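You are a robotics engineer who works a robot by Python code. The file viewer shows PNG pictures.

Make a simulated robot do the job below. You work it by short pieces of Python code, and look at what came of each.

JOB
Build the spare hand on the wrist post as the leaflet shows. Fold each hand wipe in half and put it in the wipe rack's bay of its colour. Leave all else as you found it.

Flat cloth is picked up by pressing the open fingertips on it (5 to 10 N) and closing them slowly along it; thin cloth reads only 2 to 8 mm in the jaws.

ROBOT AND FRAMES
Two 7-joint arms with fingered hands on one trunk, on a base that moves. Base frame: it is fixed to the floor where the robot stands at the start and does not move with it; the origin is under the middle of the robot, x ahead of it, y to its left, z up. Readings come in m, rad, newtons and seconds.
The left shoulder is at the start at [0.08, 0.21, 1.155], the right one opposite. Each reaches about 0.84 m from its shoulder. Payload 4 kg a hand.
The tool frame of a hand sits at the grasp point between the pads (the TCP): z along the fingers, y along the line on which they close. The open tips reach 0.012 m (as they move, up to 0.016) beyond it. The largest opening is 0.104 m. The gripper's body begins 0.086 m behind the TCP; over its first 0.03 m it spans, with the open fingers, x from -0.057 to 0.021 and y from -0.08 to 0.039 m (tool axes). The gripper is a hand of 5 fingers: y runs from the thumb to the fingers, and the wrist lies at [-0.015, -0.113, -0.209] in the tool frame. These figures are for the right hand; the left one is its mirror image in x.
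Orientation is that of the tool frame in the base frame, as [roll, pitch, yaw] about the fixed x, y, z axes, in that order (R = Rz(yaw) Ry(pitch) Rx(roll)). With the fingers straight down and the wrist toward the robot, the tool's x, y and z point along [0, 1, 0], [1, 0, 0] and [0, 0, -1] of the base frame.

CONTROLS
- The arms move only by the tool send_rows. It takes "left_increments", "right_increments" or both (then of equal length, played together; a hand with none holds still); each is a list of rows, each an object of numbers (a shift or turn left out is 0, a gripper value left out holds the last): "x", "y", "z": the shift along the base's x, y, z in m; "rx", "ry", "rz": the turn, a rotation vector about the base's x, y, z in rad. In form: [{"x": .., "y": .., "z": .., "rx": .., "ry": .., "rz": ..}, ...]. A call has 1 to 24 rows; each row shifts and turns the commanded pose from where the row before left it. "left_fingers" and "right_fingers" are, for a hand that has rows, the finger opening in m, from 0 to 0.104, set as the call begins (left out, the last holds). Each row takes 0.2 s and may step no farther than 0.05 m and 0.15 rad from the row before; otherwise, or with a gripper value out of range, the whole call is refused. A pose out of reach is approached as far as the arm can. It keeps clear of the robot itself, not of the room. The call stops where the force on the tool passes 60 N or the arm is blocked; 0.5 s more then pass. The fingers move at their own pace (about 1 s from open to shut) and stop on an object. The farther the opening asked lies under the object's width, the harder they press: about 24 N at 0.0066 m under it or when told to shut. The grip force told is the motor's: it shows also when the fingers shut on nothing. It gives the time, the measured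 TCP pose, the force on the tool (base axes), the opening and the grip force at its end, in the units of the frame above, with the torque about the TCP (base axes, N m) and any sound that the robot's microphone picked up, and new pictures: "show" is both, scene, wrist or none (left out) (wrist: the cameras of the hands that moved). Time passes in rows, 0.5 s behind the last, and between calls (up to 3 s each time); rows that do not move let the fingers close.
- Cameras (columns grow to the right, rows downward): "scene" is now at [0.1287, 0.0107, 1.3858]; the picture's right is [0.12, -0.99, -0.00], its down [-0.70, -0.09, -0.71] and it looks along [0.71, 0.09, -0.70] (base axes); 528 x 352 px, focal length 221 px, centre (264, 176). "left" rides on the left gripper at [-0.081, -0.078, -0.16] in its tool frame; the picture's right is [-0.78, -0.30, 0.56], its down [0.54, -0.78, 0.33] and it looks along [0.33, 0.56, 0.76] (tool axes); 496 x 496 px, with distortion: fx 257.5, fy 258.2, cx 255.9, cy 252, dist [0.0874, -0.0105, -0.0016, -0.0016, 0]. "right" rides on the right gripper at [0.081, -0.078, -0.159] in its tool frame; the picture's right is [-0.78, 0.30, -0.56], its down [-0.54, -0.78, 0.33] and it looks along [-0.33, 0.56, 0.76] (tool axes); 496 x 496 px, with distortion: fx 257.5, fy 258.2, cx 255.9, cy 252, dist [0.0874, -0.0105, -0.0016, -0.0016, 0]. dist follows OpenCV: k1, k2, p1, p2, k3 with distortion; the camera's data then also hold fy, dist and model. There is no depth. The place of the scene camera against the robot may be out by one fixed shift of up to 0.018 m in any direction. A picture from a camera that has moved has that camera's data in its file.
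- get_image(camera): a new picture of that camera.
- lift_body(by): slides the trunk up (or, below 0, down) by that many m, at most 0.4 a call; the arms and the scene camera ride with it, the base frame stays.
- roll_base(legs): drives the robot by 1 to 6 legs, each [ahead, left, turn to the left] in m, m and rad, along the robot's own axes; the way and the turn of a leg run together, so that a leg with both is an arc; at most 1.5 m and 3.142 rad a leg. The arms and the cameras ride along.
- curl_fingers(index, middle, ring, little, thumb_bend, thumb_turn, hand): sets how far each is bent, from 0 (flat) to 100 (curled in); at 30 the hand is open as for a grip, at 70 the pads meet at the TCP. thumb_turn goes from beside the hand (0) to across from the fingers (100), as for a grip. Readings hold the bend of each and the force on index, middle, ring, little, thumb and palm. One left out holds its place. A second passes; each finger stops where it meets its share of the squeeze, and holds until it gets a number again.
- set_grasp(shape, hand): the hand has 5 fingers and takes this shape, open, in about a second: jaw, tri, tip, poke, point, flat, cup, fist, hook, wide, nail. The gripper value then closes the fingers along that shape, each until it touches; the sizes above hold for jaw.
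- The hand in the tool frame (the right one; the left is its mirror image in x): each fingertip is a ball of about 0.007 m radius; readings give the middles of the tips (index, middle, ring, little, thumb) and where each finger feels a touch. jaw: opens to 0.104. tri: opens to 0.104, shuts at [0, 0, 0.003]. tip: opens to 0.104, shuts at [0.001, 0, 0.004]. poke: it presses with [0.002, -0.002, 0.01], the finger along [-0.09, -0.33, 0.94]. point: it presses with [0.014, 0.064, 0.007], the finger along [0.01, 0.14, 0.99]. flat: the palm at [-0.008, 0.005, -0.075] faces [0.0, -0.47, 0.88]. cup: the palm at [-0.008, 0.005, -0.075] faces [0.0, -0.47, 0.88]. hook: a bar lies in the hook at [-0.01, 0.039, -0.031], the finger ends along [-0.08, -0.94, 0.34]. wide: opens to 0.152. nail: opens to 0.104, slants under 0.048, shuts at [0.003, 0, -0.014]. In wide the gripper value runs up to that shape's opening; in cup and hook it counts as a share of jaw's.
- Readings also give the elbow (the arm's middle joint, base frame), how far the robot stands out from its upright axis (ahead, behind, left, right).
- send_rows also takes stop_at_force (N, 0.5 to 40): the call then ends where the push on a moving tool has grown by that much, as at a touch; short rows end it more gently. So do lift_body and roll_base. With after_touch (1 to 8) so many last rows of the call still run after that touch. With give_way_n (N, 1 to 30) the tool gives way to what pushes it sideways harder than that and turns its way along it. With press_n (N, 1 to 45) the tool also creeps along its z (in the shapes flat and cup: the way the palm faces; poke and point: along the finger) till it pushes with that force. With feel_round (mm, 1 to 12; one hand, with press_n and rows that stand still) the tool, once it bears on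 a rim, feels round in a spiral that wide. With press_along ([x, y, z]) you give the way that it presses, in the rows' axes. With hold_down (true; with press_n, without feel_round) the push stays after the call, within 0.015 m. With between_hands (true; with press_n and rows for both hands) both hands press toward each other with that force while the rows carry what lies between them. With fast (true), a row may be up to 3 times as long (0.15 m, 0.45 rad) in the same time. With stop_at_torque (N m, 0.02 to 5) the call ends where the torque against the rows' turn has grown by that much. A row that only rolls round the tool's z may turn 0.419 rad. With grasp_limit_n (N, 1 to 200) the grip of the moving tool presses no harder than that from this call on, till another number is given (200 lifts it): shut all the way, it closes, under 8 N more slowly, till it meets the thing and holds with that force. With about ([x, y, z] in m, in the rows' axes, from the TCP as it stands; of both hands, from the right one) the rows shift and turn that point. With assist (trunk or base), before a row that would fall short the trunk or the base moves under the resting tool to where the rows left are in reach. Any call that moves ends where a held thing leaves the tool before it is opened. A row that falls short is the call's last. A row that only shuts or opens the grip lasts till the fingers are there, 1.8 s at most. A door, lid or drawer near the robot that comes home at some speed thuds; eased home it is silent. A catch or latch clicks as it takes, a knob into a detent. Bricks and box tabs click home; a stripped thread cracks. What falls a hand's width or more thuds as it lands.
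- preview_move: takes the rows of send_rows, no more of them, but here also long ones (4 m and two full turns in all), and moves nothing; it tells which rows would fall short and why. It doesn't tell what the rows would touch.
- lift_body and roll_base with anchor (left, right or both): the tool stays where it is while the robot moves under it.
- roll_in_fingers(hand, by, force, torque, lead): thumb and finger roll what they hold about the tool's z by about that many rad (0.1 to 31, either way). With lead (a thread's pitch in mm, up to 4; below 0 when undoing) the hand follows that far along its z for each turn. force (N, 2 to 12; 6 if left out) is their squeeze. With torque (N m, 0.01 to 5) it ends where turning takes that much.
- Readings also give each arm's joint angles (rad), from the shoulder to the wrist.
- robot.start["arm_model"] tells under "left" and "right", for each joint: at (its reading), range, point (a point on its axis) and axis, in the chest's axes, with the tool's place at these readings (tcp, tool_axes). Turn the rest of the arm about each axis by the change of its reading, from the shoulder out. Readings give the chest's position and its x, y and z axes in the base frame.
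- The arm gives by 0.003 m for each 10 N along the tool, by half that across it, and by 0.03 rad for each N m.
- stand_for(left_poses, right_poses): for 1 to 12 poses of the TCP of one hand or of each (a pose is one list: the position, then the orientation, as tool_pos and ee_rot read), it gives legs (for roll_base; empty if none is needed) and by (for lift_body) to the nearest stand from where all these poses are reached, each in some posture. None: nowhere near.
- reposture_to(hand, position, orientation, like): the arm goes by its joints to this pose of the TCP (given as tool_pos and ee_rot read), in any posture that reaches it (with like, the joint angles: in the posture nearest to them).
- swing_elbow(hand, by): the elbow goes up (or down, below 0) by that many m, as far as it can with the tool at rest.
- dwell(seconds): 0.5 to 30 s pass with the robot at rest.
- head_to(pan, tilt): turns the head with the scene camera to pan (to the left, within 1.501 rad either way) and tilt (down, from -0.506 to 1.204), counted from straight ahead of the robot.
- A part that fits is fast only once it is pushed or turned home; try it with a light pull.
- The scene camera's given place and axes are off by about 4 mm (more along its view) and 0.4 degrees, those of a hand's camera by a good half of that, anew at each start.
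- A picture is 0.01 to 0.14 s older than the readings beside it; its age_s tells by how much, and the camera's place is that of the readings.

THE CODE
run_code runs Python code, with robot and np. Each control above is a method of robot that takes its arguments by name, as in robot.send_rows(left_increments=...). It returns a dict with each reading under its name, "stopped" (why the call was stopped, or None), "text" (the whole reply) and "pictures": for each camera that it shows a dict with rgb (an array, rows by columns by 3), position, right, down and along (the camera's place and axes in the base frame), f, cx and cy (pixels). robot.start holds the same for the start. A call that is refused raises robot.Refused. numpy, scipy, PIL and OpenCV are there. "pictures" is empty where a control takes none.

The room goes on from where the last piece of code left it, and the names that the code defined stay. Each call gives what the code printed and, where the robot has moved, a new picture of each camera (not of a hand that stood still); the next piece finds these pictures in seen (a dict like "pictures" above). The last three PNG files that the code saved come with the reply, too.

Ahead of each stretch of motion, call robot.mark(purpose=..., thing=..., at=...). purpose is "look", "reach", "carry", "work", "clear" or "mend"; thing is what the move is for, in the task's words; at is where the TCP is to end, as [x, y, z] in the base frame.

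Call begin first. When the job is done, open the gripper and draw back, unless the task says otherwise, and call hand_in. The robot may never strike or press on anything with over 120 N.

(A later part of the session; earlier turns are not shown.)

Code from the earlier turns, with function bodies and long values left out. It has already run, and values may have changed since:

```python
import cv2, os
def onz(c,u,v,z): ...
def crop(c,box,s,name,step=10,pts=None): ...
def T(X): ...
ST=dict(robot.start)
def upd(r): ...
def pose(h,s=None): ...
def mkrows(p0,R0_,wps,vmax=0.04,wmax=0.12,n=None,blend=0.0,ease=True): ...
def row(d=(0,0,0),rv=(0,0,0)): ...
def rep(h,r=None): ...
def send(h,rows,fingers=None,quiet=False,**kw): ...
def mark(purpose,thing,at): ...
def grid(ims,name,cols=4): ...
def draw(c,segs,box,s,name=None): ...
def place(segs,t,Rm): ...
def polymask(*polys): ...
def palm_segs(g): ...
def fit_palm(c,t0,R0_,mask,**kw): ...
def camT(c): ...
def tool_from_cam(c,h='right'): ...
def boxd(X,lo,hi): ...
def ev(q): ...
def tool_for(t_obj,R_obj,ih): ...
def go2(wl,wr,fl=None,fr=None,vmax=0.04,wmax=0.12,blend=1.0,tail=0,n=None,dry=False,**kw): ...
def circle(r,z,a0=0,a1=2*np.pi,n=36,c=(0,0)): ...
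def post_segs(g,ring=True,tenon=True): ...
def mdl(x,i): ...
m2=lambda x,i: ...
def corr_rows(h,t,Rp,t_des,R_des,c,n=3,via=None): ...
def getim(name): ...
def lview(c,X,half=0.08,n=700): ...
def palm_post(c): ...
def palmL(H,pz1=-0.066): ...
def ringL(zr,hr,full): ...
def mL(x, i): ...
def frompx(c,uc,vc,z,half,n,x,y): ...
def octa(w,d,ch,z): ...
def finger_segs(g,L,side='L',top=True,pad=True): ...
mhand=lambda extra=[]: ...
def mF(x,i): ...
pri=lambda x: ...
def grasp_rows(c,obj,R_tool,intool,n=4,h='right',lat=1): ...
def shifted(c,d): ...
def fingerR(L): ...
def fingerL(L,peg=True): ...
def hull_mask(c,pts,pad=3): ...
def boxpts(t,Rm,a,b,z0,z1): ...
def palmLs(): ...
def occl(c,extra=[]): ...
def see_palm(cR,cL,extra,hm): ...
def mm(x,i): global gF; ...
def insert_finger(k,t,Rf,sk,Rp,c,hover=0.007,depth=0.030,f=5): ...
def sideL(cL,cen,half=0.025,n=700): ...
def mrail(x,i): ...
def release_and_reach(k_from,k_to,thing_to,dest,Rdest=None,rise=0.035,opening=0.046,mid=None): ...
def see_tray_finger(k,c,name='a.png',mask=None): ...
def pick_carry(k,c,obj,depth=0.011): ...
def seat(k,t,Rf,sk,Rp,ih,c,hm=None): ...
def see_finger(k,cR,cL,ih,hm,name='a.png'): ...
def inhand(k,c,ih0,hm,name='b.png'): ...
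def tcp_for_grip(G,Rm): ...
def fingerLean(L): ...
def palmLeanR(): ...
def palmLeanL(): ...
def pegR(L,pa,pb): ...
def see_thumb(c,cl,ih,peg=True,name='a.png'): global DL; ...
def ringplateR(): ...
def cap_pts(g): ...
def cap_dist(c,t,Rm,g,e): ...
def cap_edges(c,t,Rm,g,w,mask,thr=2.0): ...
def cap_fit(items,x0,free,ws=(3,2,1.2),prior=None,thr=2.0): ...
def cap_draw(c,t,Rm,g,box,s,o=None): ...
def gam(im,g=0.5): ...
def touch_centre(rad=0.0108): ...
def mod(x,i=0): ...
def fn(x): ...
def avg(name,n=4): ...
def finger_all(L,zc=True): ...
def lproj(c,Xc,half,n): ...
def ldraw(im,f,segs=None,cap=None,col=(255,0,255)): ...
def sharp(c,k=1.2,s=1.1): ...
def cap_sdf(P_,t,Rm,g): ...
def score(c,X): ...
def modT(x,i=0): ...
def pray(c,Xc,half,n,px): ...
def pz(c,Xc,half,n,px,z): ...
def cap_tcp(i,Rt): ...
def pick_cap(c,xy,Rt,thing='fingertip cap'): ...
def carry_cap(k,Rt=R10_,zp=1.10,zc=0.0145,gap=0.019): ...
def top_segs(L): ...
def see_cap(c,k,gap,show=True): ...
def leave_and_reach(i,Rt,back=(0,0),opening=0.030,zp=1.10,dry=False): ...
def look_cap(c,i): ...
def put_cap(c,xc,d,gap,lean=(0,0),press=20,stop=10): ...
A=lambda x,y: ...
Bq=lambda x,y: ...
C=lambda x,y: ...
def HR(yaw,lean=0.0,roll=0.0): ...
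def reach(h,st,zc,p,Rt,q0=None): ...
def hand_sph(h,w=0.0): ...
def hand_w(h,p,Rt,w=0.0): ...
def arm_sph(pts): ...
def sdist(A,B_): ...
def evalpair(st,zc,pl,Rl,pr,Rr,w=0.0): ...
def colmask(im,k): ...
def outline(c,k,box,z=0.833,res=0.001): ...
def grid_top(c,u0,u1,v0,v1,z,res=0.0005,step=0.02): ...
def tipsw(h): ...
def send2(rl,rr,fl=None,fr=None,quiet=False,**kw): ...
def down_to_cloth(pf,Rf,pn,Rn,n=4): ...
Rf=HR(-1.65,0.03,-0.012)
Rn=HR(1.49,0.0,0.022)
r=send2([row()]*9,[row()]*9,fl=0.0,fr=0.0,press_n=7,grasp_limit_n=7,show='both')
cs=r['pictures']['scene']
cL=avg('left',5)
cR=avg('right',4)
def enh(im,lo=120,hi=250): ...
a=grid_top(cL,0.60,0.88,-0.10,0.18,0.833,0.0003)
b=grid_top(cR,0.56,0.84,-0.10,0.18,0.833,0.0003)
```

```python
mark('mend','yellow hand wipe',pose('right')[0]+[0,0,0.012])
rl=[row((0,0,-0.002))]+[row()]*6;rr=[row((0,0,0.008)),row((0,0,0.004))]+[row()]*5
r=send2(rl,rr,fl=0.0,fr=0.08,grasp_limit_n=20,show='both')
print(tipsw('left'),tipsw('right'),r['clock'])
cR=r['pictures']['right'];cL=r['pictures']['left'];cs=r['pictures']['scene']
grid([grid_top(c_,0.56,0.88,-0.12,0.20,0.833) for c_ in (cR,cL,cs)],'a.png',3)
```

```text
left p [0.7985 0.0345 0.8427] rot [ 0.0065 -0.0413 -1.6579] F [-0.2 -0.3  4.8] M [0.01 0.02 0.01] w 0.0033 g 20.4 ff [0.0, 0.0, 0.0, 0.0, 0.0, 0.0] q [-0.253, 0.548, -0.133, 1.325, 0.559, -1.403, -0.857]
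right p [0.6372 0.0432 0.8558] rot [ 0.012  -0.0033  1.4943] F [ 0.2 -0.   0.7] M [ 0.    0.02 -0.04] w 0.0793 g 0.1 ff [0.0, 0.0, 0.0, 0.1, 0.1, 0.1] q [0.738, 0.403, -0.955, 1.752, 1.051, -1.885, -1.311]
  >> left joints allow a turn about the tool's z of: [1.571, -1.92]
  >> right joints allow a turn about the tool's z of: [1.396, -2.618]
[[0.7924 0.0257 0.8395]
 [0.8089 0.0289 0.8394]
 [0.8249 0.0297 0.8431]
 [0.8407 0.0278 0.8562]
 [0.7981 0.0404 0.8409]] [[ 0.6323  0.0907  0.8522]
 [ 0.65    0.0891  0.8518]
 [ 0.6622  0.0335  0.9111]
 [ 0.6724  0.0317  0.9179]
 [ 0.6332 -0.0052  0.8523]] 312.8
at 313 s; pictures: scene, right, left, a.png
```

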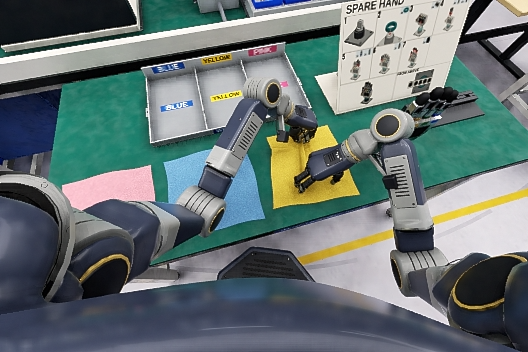

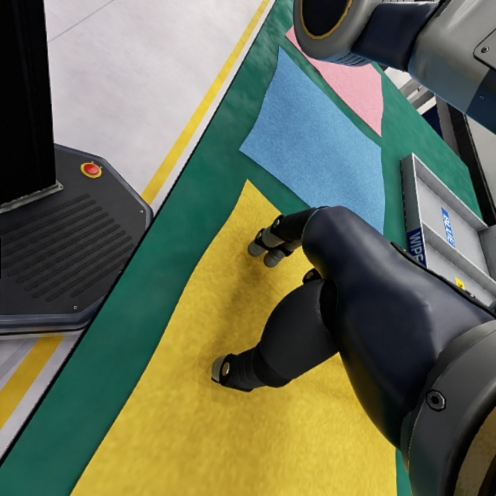

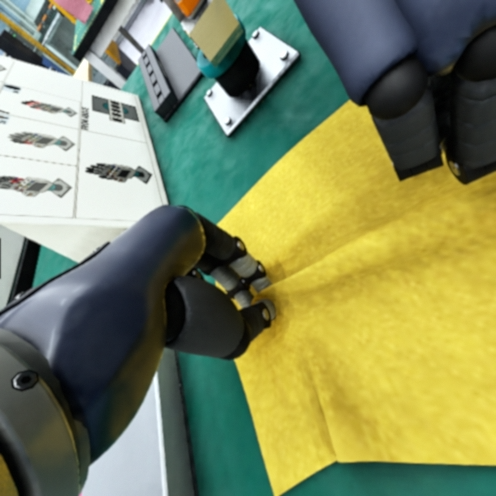

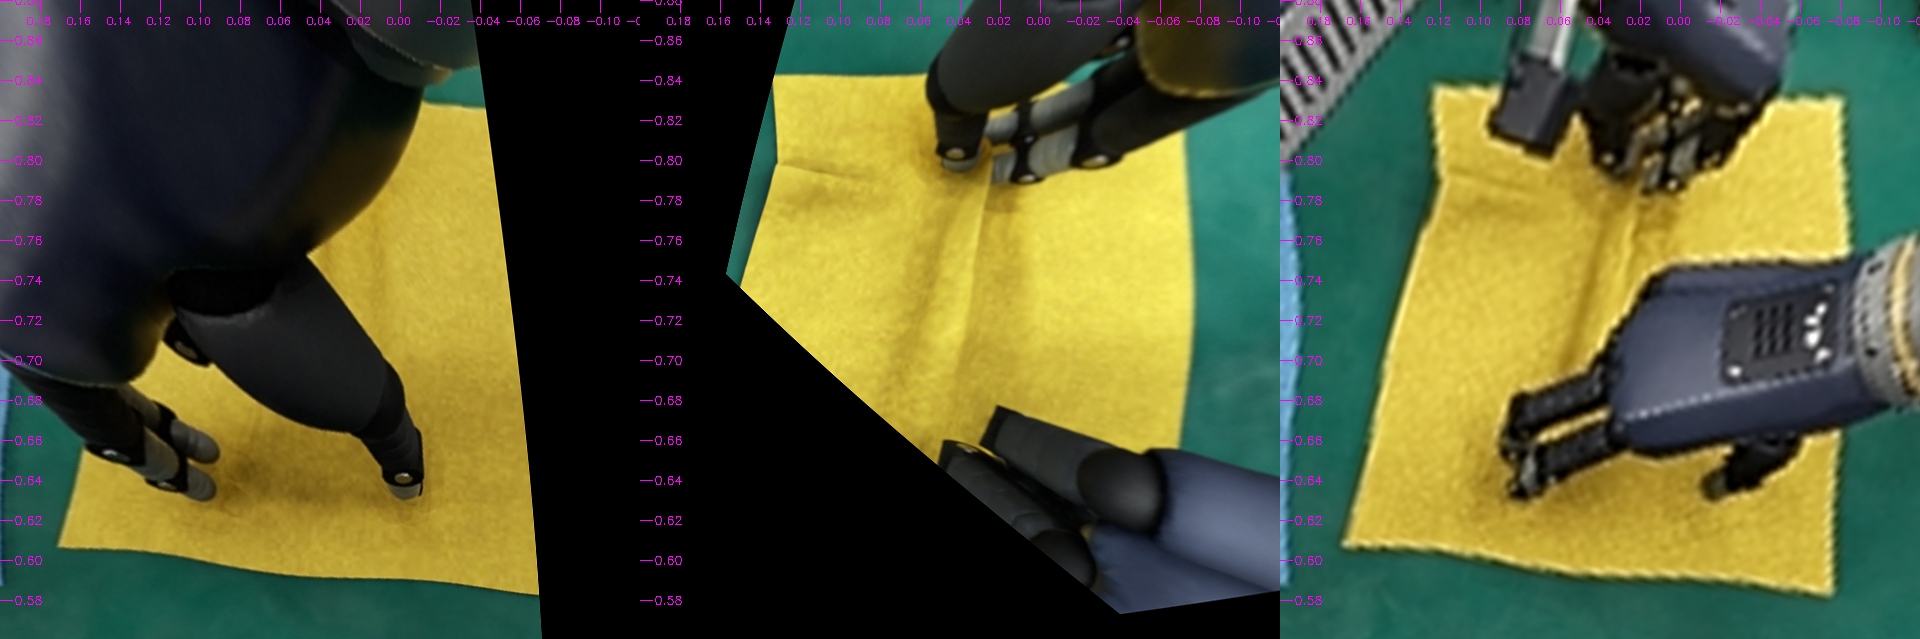

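```python
rl=[row((0,0,0.008)),row((0,0,0.009)),row(),row()];rr=[row((0,0.002,0)),row(),row((0,0,-0.006)),row((0,0,-0.005))]
r=send2(rl,rr,quiet=True)
r=send('right',[row()]*3,press_n=8)
cR=getim('right');cL=getim('left');cs=getim('scene')
print(tipsw('right'))
grid([grid_top(c_,0.56,0.88,-0.12,0.20,0.833) for c_ in (cR,cL,cs)],'a.png',3)
```

```text
right p [0.6374 0.0473 0.8417] rot [ 0.0109 -0.0102  1.4924] F [ 0.7 -0.   8.4] M [-0.04  0.01 -0.07] w 0.0789 g 0.0 ff [0.0, 0.1, 0.0, 0.1, 0.0, 0.0] q [0.752, 0.37, -0.969, 1.733, 1.018, -1.862, -1.351]
  >> right joints allow a turn about the tool's z of: [1.222, -2.618]
[[ 0.6326  0.0949  0.8382]
 [ 0.6503  0.0932  0.8379]
 [ 0.662   0.0374  0.8971]
 [ 0.6722  0.0355  0.9039]
 [ 0.6333 -0.0011  0.838 ]]
at 315 s; pictures: scene, right, left, a.png
```

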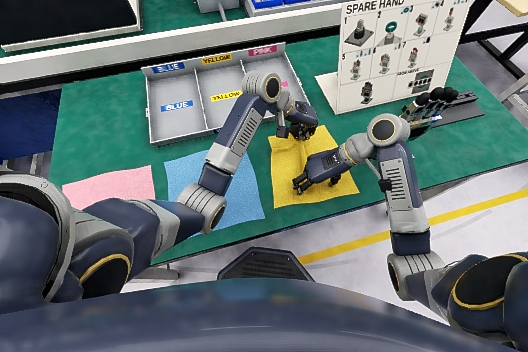

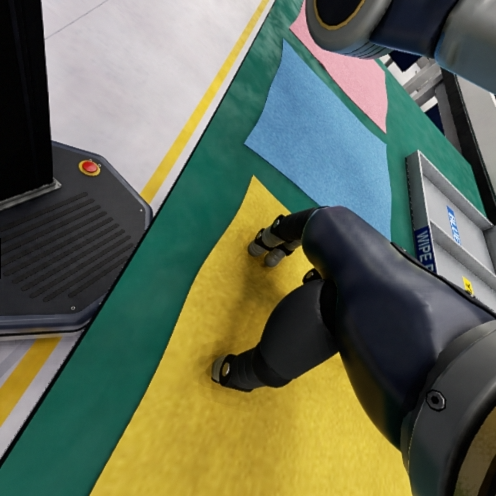

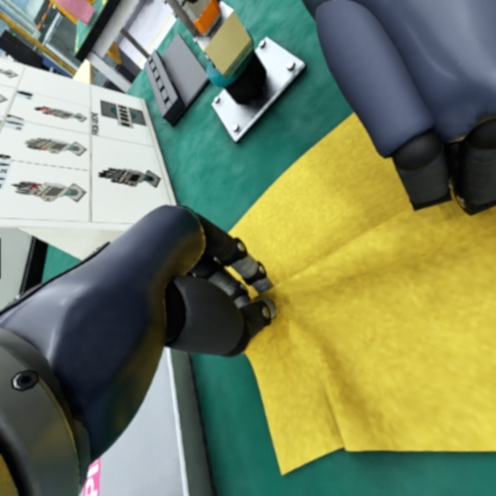

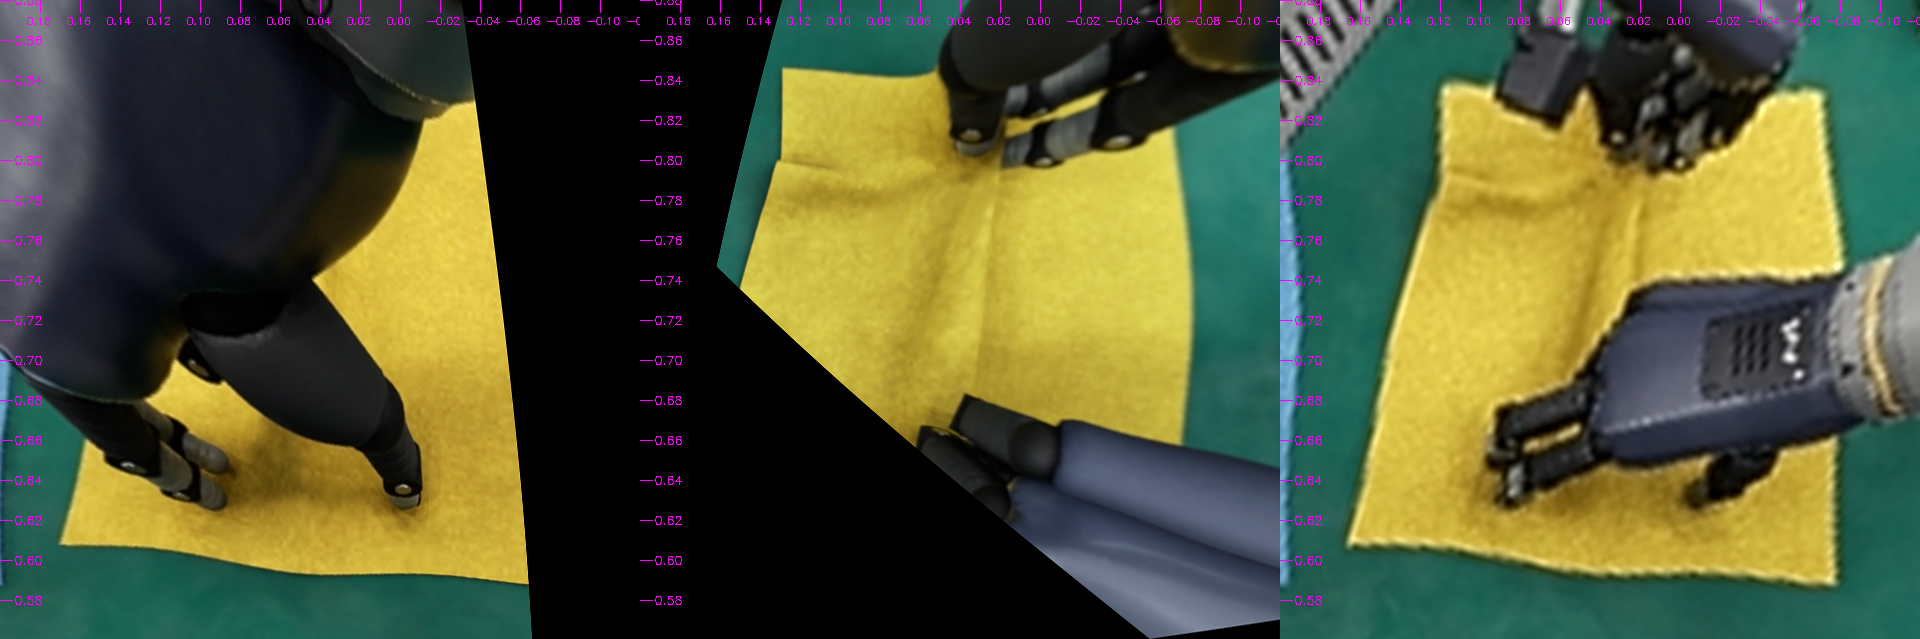

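```python
mark('work','yellow hand wipe',pose('right')[0])
r=send('right',[row()]*20,fingers=0.0,press_n=8,grasp_limit_n=7.9)
cR=getim('right');cL=getim('left');cs=getim('scene')
print(tipsw('right'),r['clock'])
grid([grid_top(c_,0.56,0.88,-0.12,0.20,0.833) for c_ in (cR,cL,cs)],'a.png',3)
```

```text
right p [0.6367 0.0448 0.842 ] rot [0.0045 0.0032 1.4914] F [-1.2 -5.6  9.1] M [-0.3   0.01  0.02] w 0.0264 g 7.7 ff [0.1, 0.0, 0.0, 0.1, 0.0, 0.0] q [0.745, 0.377, -0.969, 1.735, 1.007, -1.864, -1.344]
  >> right joints allow a turn about the tool's z of: [1.222, -2.618]
[[0.6286 0.0516 0.8403]
 [0.6471 0.0648 0.8406]
 [0.6612 0.0382 0.9075]
 [0.6733 0.0358 0.9118]
 [0.6349 0.0225 0.84  ]] 319.5
at 320 s; pictures: scene, right, a.png
```

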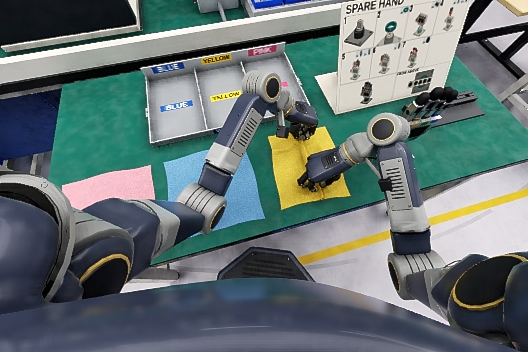

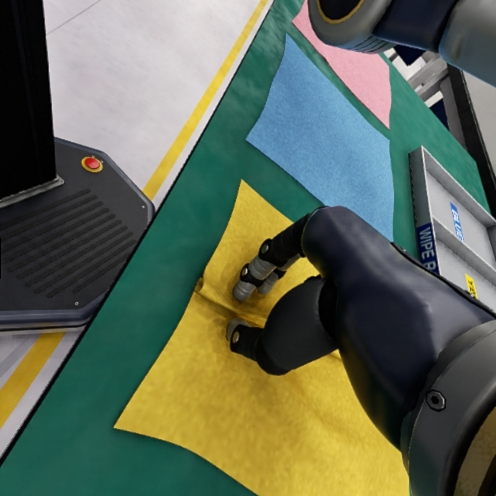

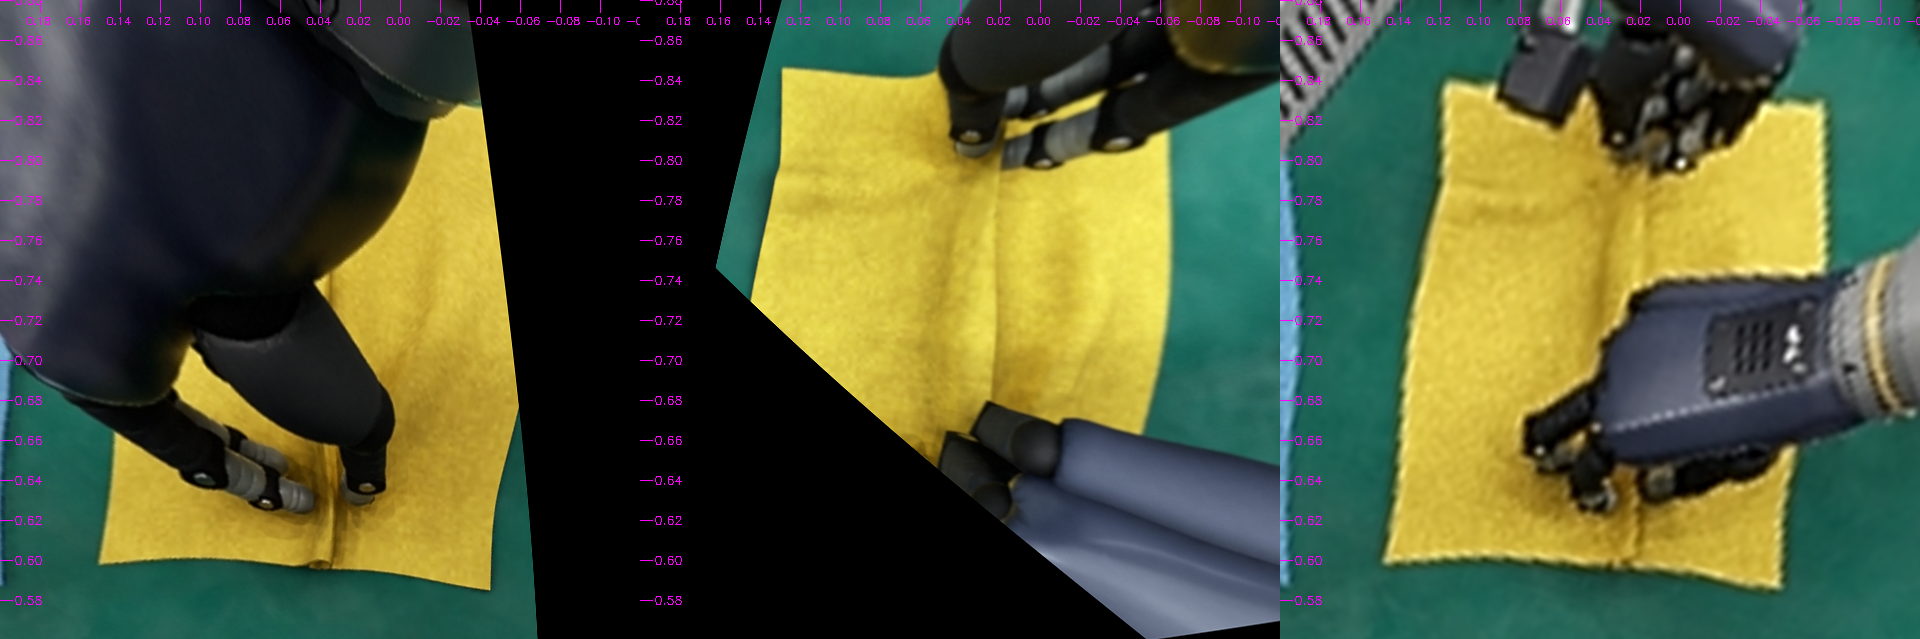

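```python
rows=[row((0,-0.001,0.0005),(-0.06,0.03,0)),row((0,-0.002,0),(-0.06,0.03,0)),row((0,-0.002,0)),row()]
r=send('right',rows,press_n=5);print(tipsw('right'))
r=send('right',[row()]*5,fingers=0.0,press_n=5,grasp_limit_n=22)
cR=getim('right');cL=getim('left');cs=getim('scene')
print(tipsw('right'),r['clock'])
grid([grid_top(c_,0.56,0.88,-0.12,0.20,0.833) for c_ in (cR,cL,cs)],'a.png',3)
```

```text
right p [0.6382 0.043  0.8429] rot [-0.0433  0.1313  1.4892] F [1.5 3.4 6. ] M [ 0.07  0.05 -0.03] w 0.0116 g 8.3 ff [0.0, 0.0, 0.0, 0.0, 0.1, 0.0] q [0.672, 0.433, -0.995, 1.737, 0.953, -1.881, -1.239]
  >> right joints allow a turn about the tool's z of: [1.396, -1.571]
[[0.6304 0.0446 0.8399]
 [0.6479 0.0561 0.8388]
 [0.6664 0.0436 0.9072]
 [0.6787 0.0417 0.9111]
 [0.6369 0.0307 0.8433]]
right p [0.6363 0.0414 0.8431] rot [-0.0456  0.1306  1.4882] F [3.2 0.7 4.1] M [ 0.   -0.04 -0.02] w 0.0013 g 22.6 ff [0.0, 0.0, 0.0, 0.0, 0.0, 0.0] q [0.675, 0.431, -0.995, 1.742, 0.949, -1.885, -1.241]
  >> right joints allow a turn about the tool's z of: [1.396, -1.571]
[[0.6271 0.0386 0.8421]
 [0.6453 0.0482 0.8395]
 [0.665  0.0416 0.9079]
 [0.6767 0.0402 0.9114]
 [0.6382 0.0373 0.8438]] 322.4
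at 323 s; pictures: scene, right, a.png
```

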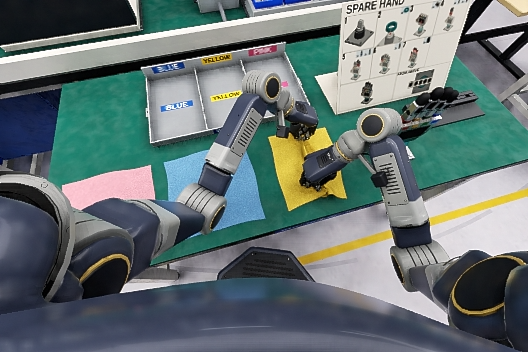

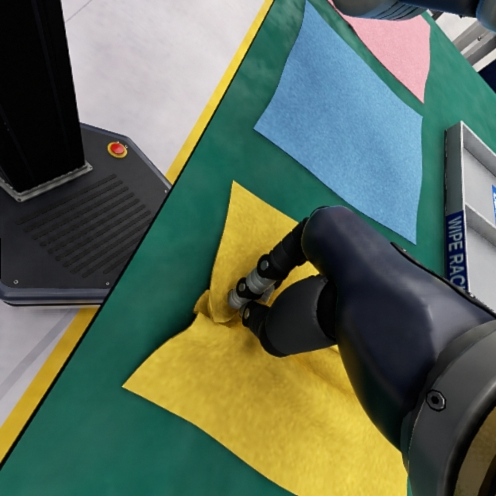

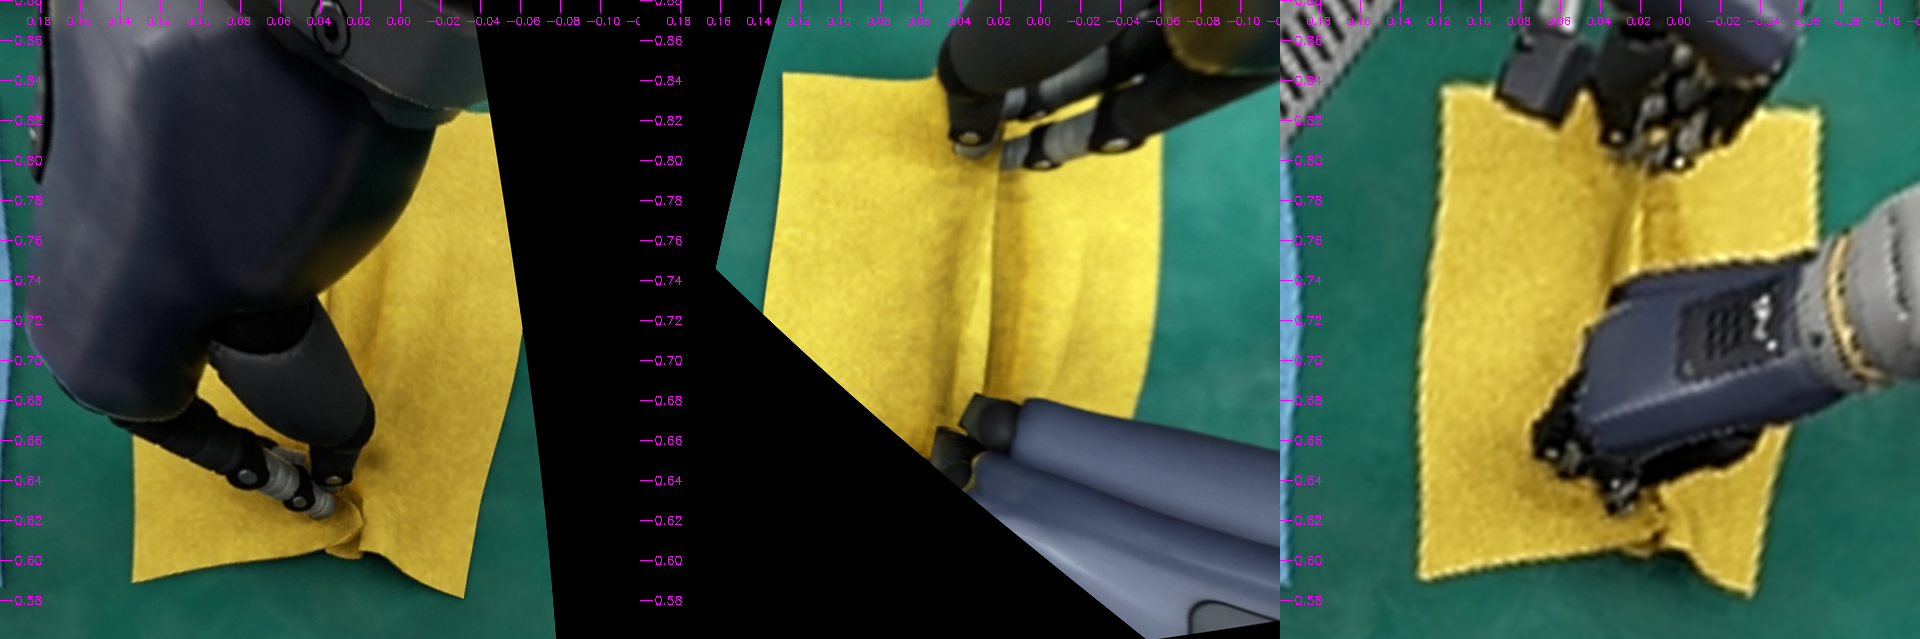

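```python
mark('work','yellow hand wipe',[0.637,0.04,0.885])
pl,Rl=pose('left');pr,Rr=pose('right')
r=go2([([pl[0],pl[1],0.895],Rl)],[([pr[0],0.040,0.887],HR(1.49,0.0,-0.02))],n=5,show='both')
cR=r['pictures']['right'];cL=r['pictures']['left'];cs=r['pictures']['scene']
grid([crop(cR,(70,130,400,496),3,None,0),crop(cL,(166,60,496,426),3,None,0)],'a.png',2)
```

```text
left p [0.7986 0.0352 0.8944] rot [ 0.0098 -0.0383 -1.6569] F [ 0.1 -0.2  0.1] M [-0.02  0.    0.01] w 0.0001 g 20.1 ff [0.0, 0.1, 0.1, 0.0, 0.0, 0.1] q [-0.251, 0.623, -0.131, 1.403, 0.559, -1.538, -0.777]
right p [0.6392 0.0405 0.8856] rot [-0.0137  0.0181  1.4904] F [-0.3  0.1  1. ] M [0.01 0.02 0.  ] w 0.0007 g 22.2 ff [0.1, 0.0, 0.0, 0.0, 0.0, 0.0] q [0.768, 0.536, -1.037, 1.808, 1.168, -1.869, -1.176]
  >> left joints allow a turn about the tool's z of: [1.745, -1.92]
  >> right joints allow a turn about the tool's z of: [1.571, -2.618]
at 324 s; pictures: scene, right, left, a.png
```

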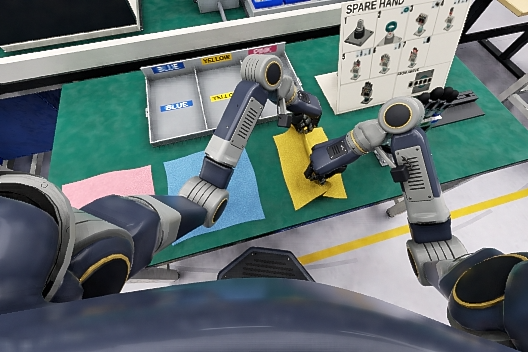

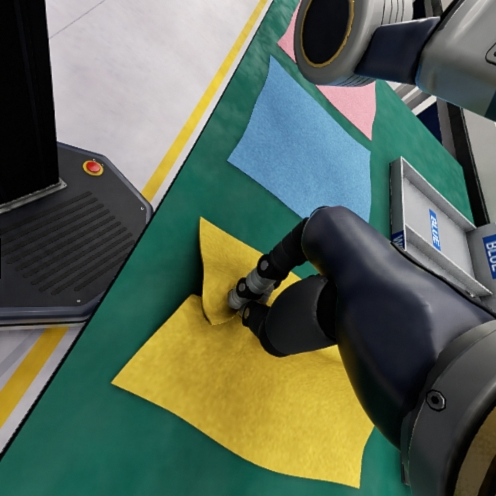

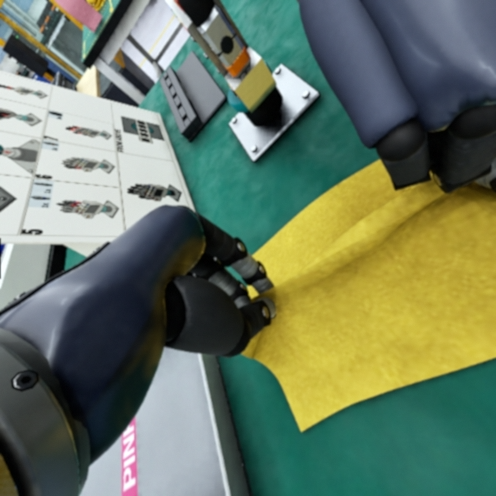

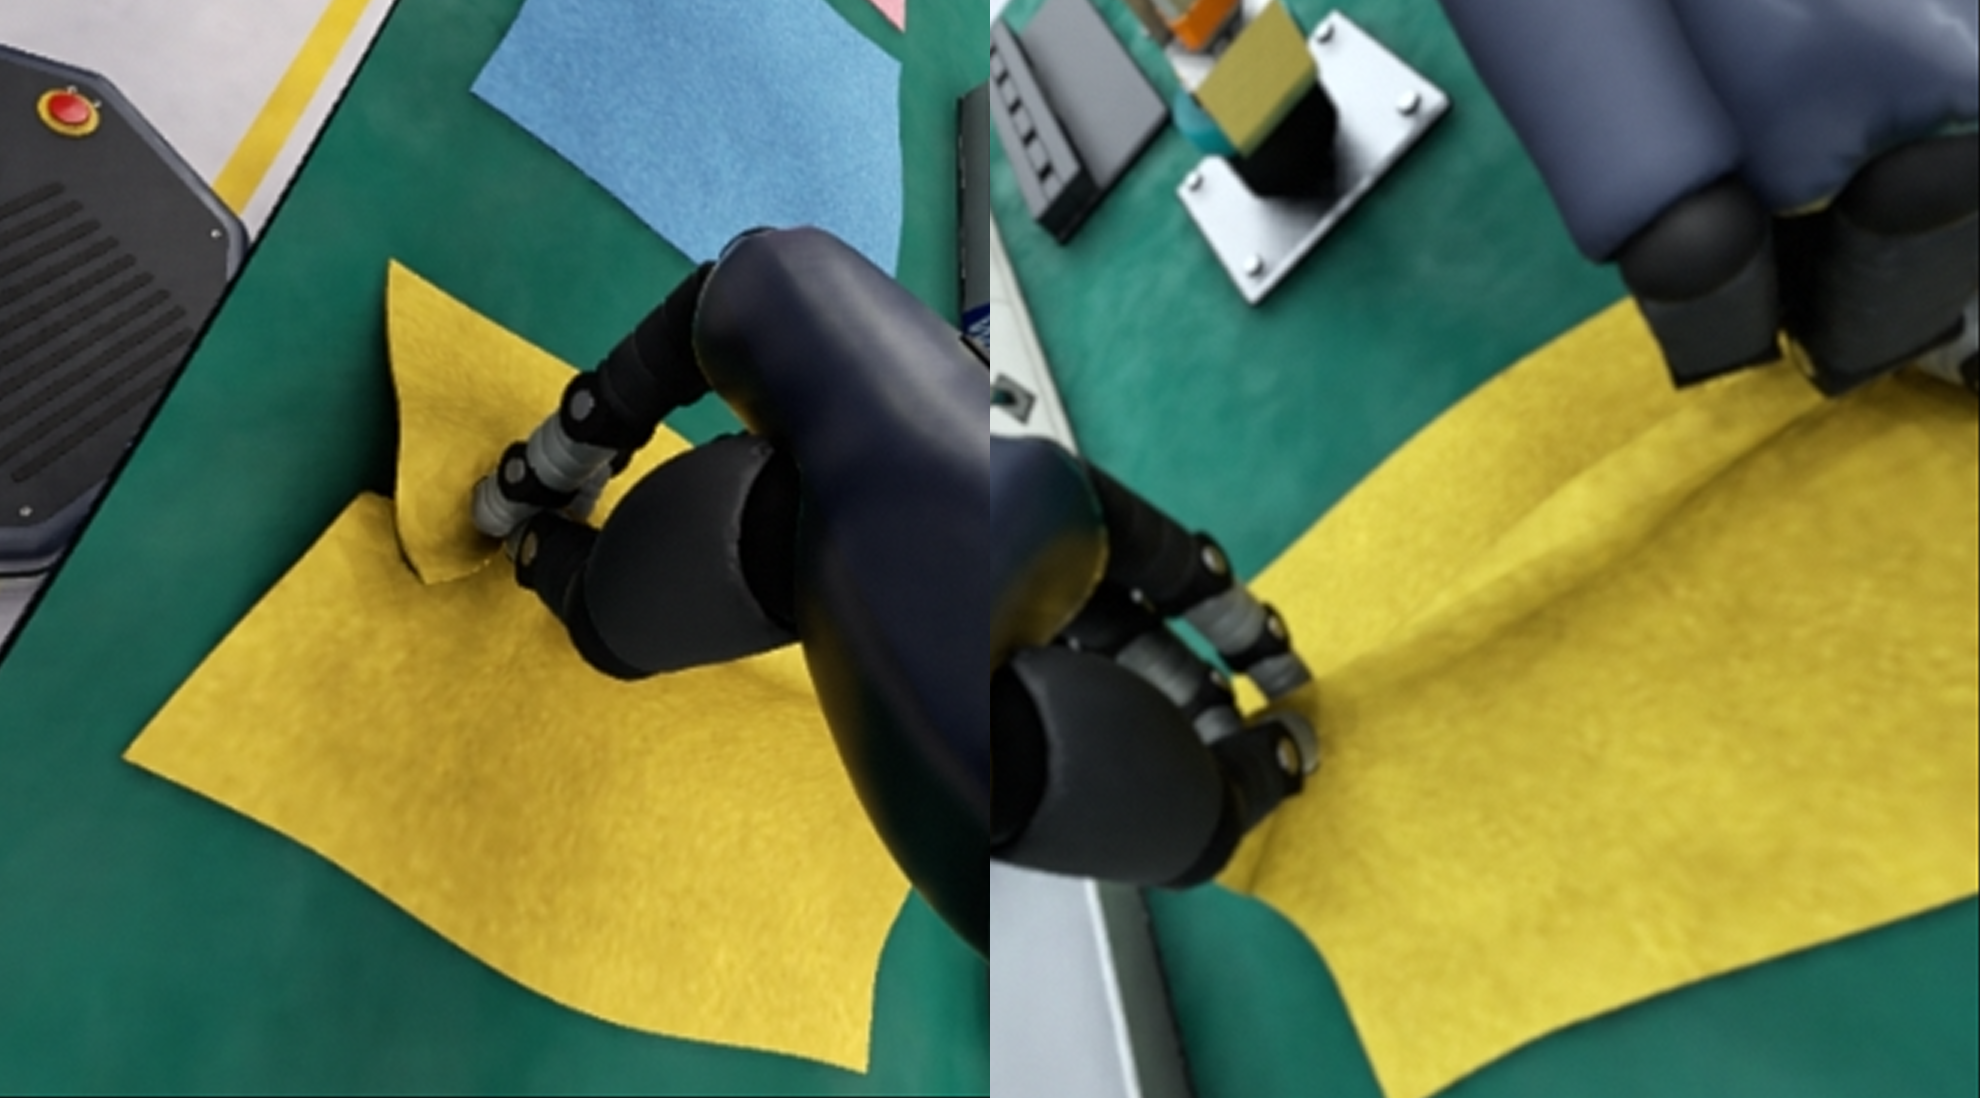

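```python
cR=avg('right',3);cL=avg('left',3);cs=avg('scene',3)
for nm,px,z in(('left corner',(200,217),0.833),('apex',(213,323),0.88),('apex',(213,323),0.89),('valley',(193,294),0.835),('valley',(193,294),0.85),('right corner',(112,382),0.833),('far right corner',(359,487),0.833)):
    print(nm,T(onz(cR,*px,z)).round(4))
grid([grid_top(c_,0.56,0.88,-0.12,0.20,0.833) for c_ in (cR,cL,cs)],'a.png',3)
crop(cs,(260,110,360,220),9,'b.png',10)
```

```text
left corner [0.5876 0.1162 0.833 ]
apex [0.6179 0.0152 0.88  ]
apex [0.614  0.0126 0.89  ]
valley [0.6095 0.0428 0.835 ]
valley [0.6055 0.0378 0.85  ]
right corner [ 0.5831 -0.0313  0.833 ]
far right corner [ 0.8287 -0.054   0.833 ]
at 324 s; pictures: a.png, b.png
```

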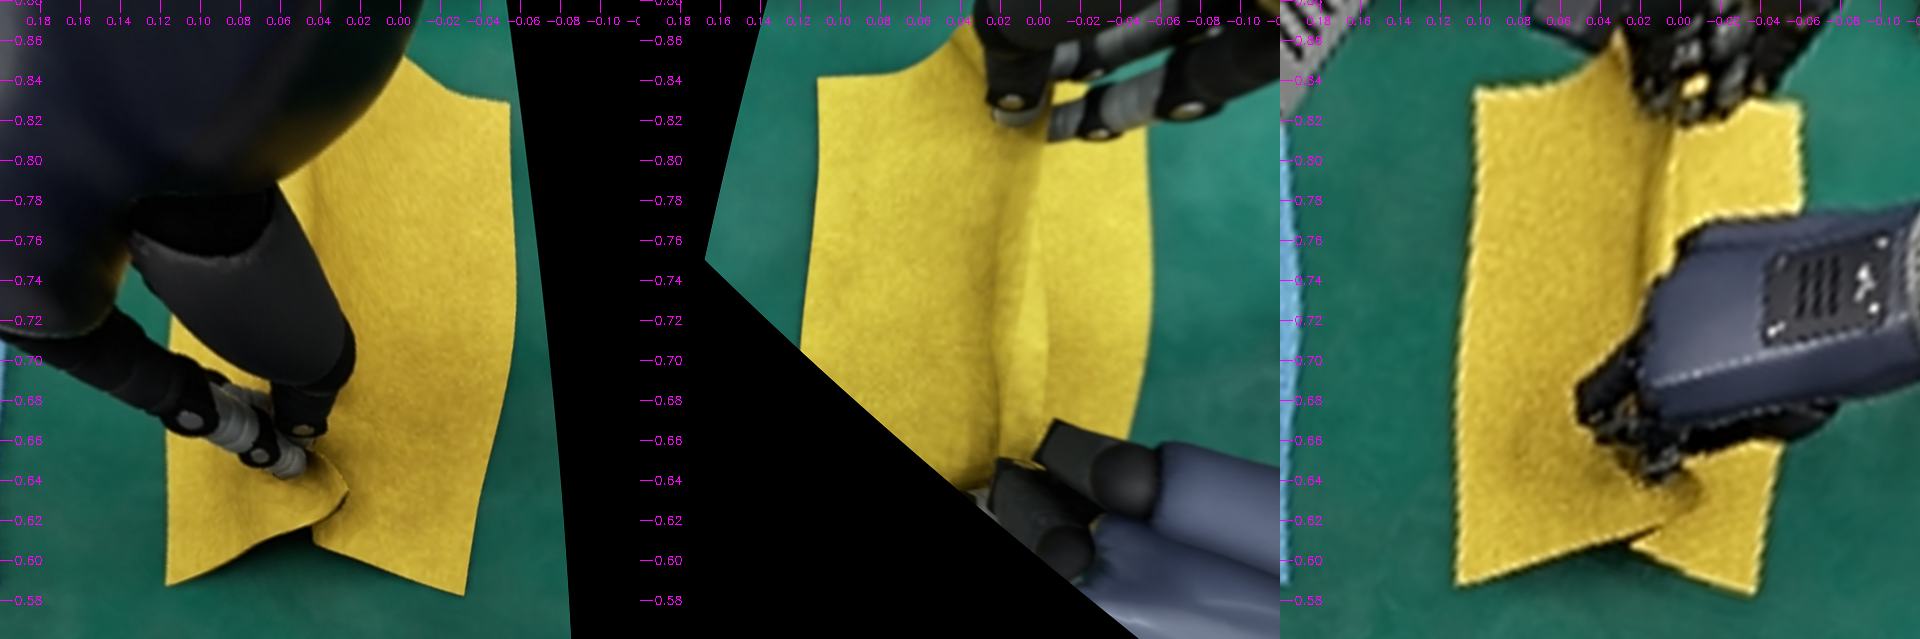

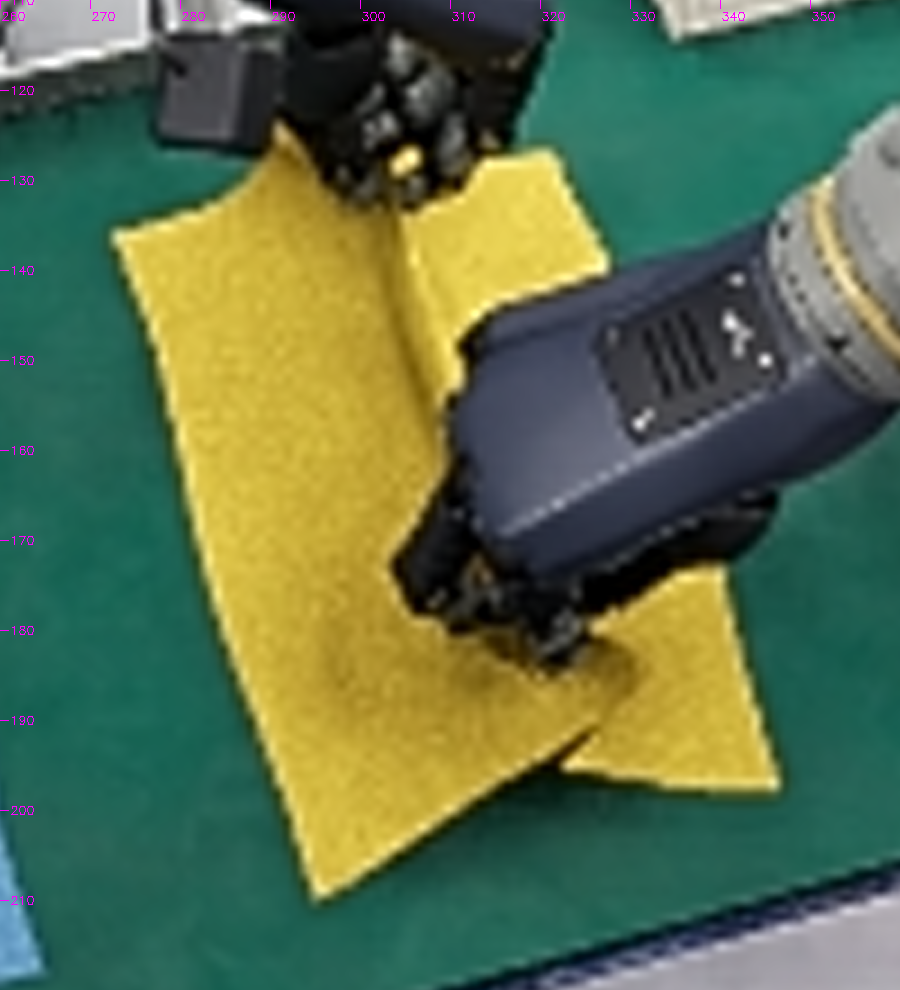

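```python
mark('carry','yellow hand wipe',[0.64,0.04,0.965])
pl,Rl=pose('left');pr,Rr=pose('right')
r=go2([([0.799,0.037,0.970],HR(-1.60,0.12))],[([0.639,0.040,0.970],HR(1.45,0.1,0))],n=6,tail=2,show='both')
cR=r['pictures']['right'];cL=r['pictures']['left'];cs=r['pictures']['scene']
grid([crop(cR,(70,130,400,496),3,None,0),crop(cL,(166,60,496,426),3,None,0)],'a.png',2)
crop(cs,(250,80,370,220),7,'b.png',10)
```

```text
left p [0.7997 0.0362 0.9694] rot [ 0.0918 -0.0959 -1.6018] F [ 0.   0.8 -0.4] M [-0.03 -0.01  0.01] w 0.0001 g 19.8 ff [0.0, 0.0, 0.0, 0.1, 0.1, 0.0] q [-0.272, 0.733, -0.155, 1.543, 0.478, -1.684, -0.635]
right p [0.637  0.0399 0.9687] rot [-0.0701 -0.0808  1.4538] F [0.4 0.4 0.4] M [-0.03  0.05 -0.03] w 0.0007 g 21.7 ff [0.2, 0.0, 0.0, 0.0, 0.0, 0.1] q [0.866, 0.826, -1.108, 1.969, 1.478, -1.745, -0.948]
  >> left joints allow a turn about the tool's z of: [1.92, -1.92]
  >> right joints allow a turn about the tool's z of: [1.92, -2.793]
at 326 s; pictures: scene, right, left, a.png, b.png
```

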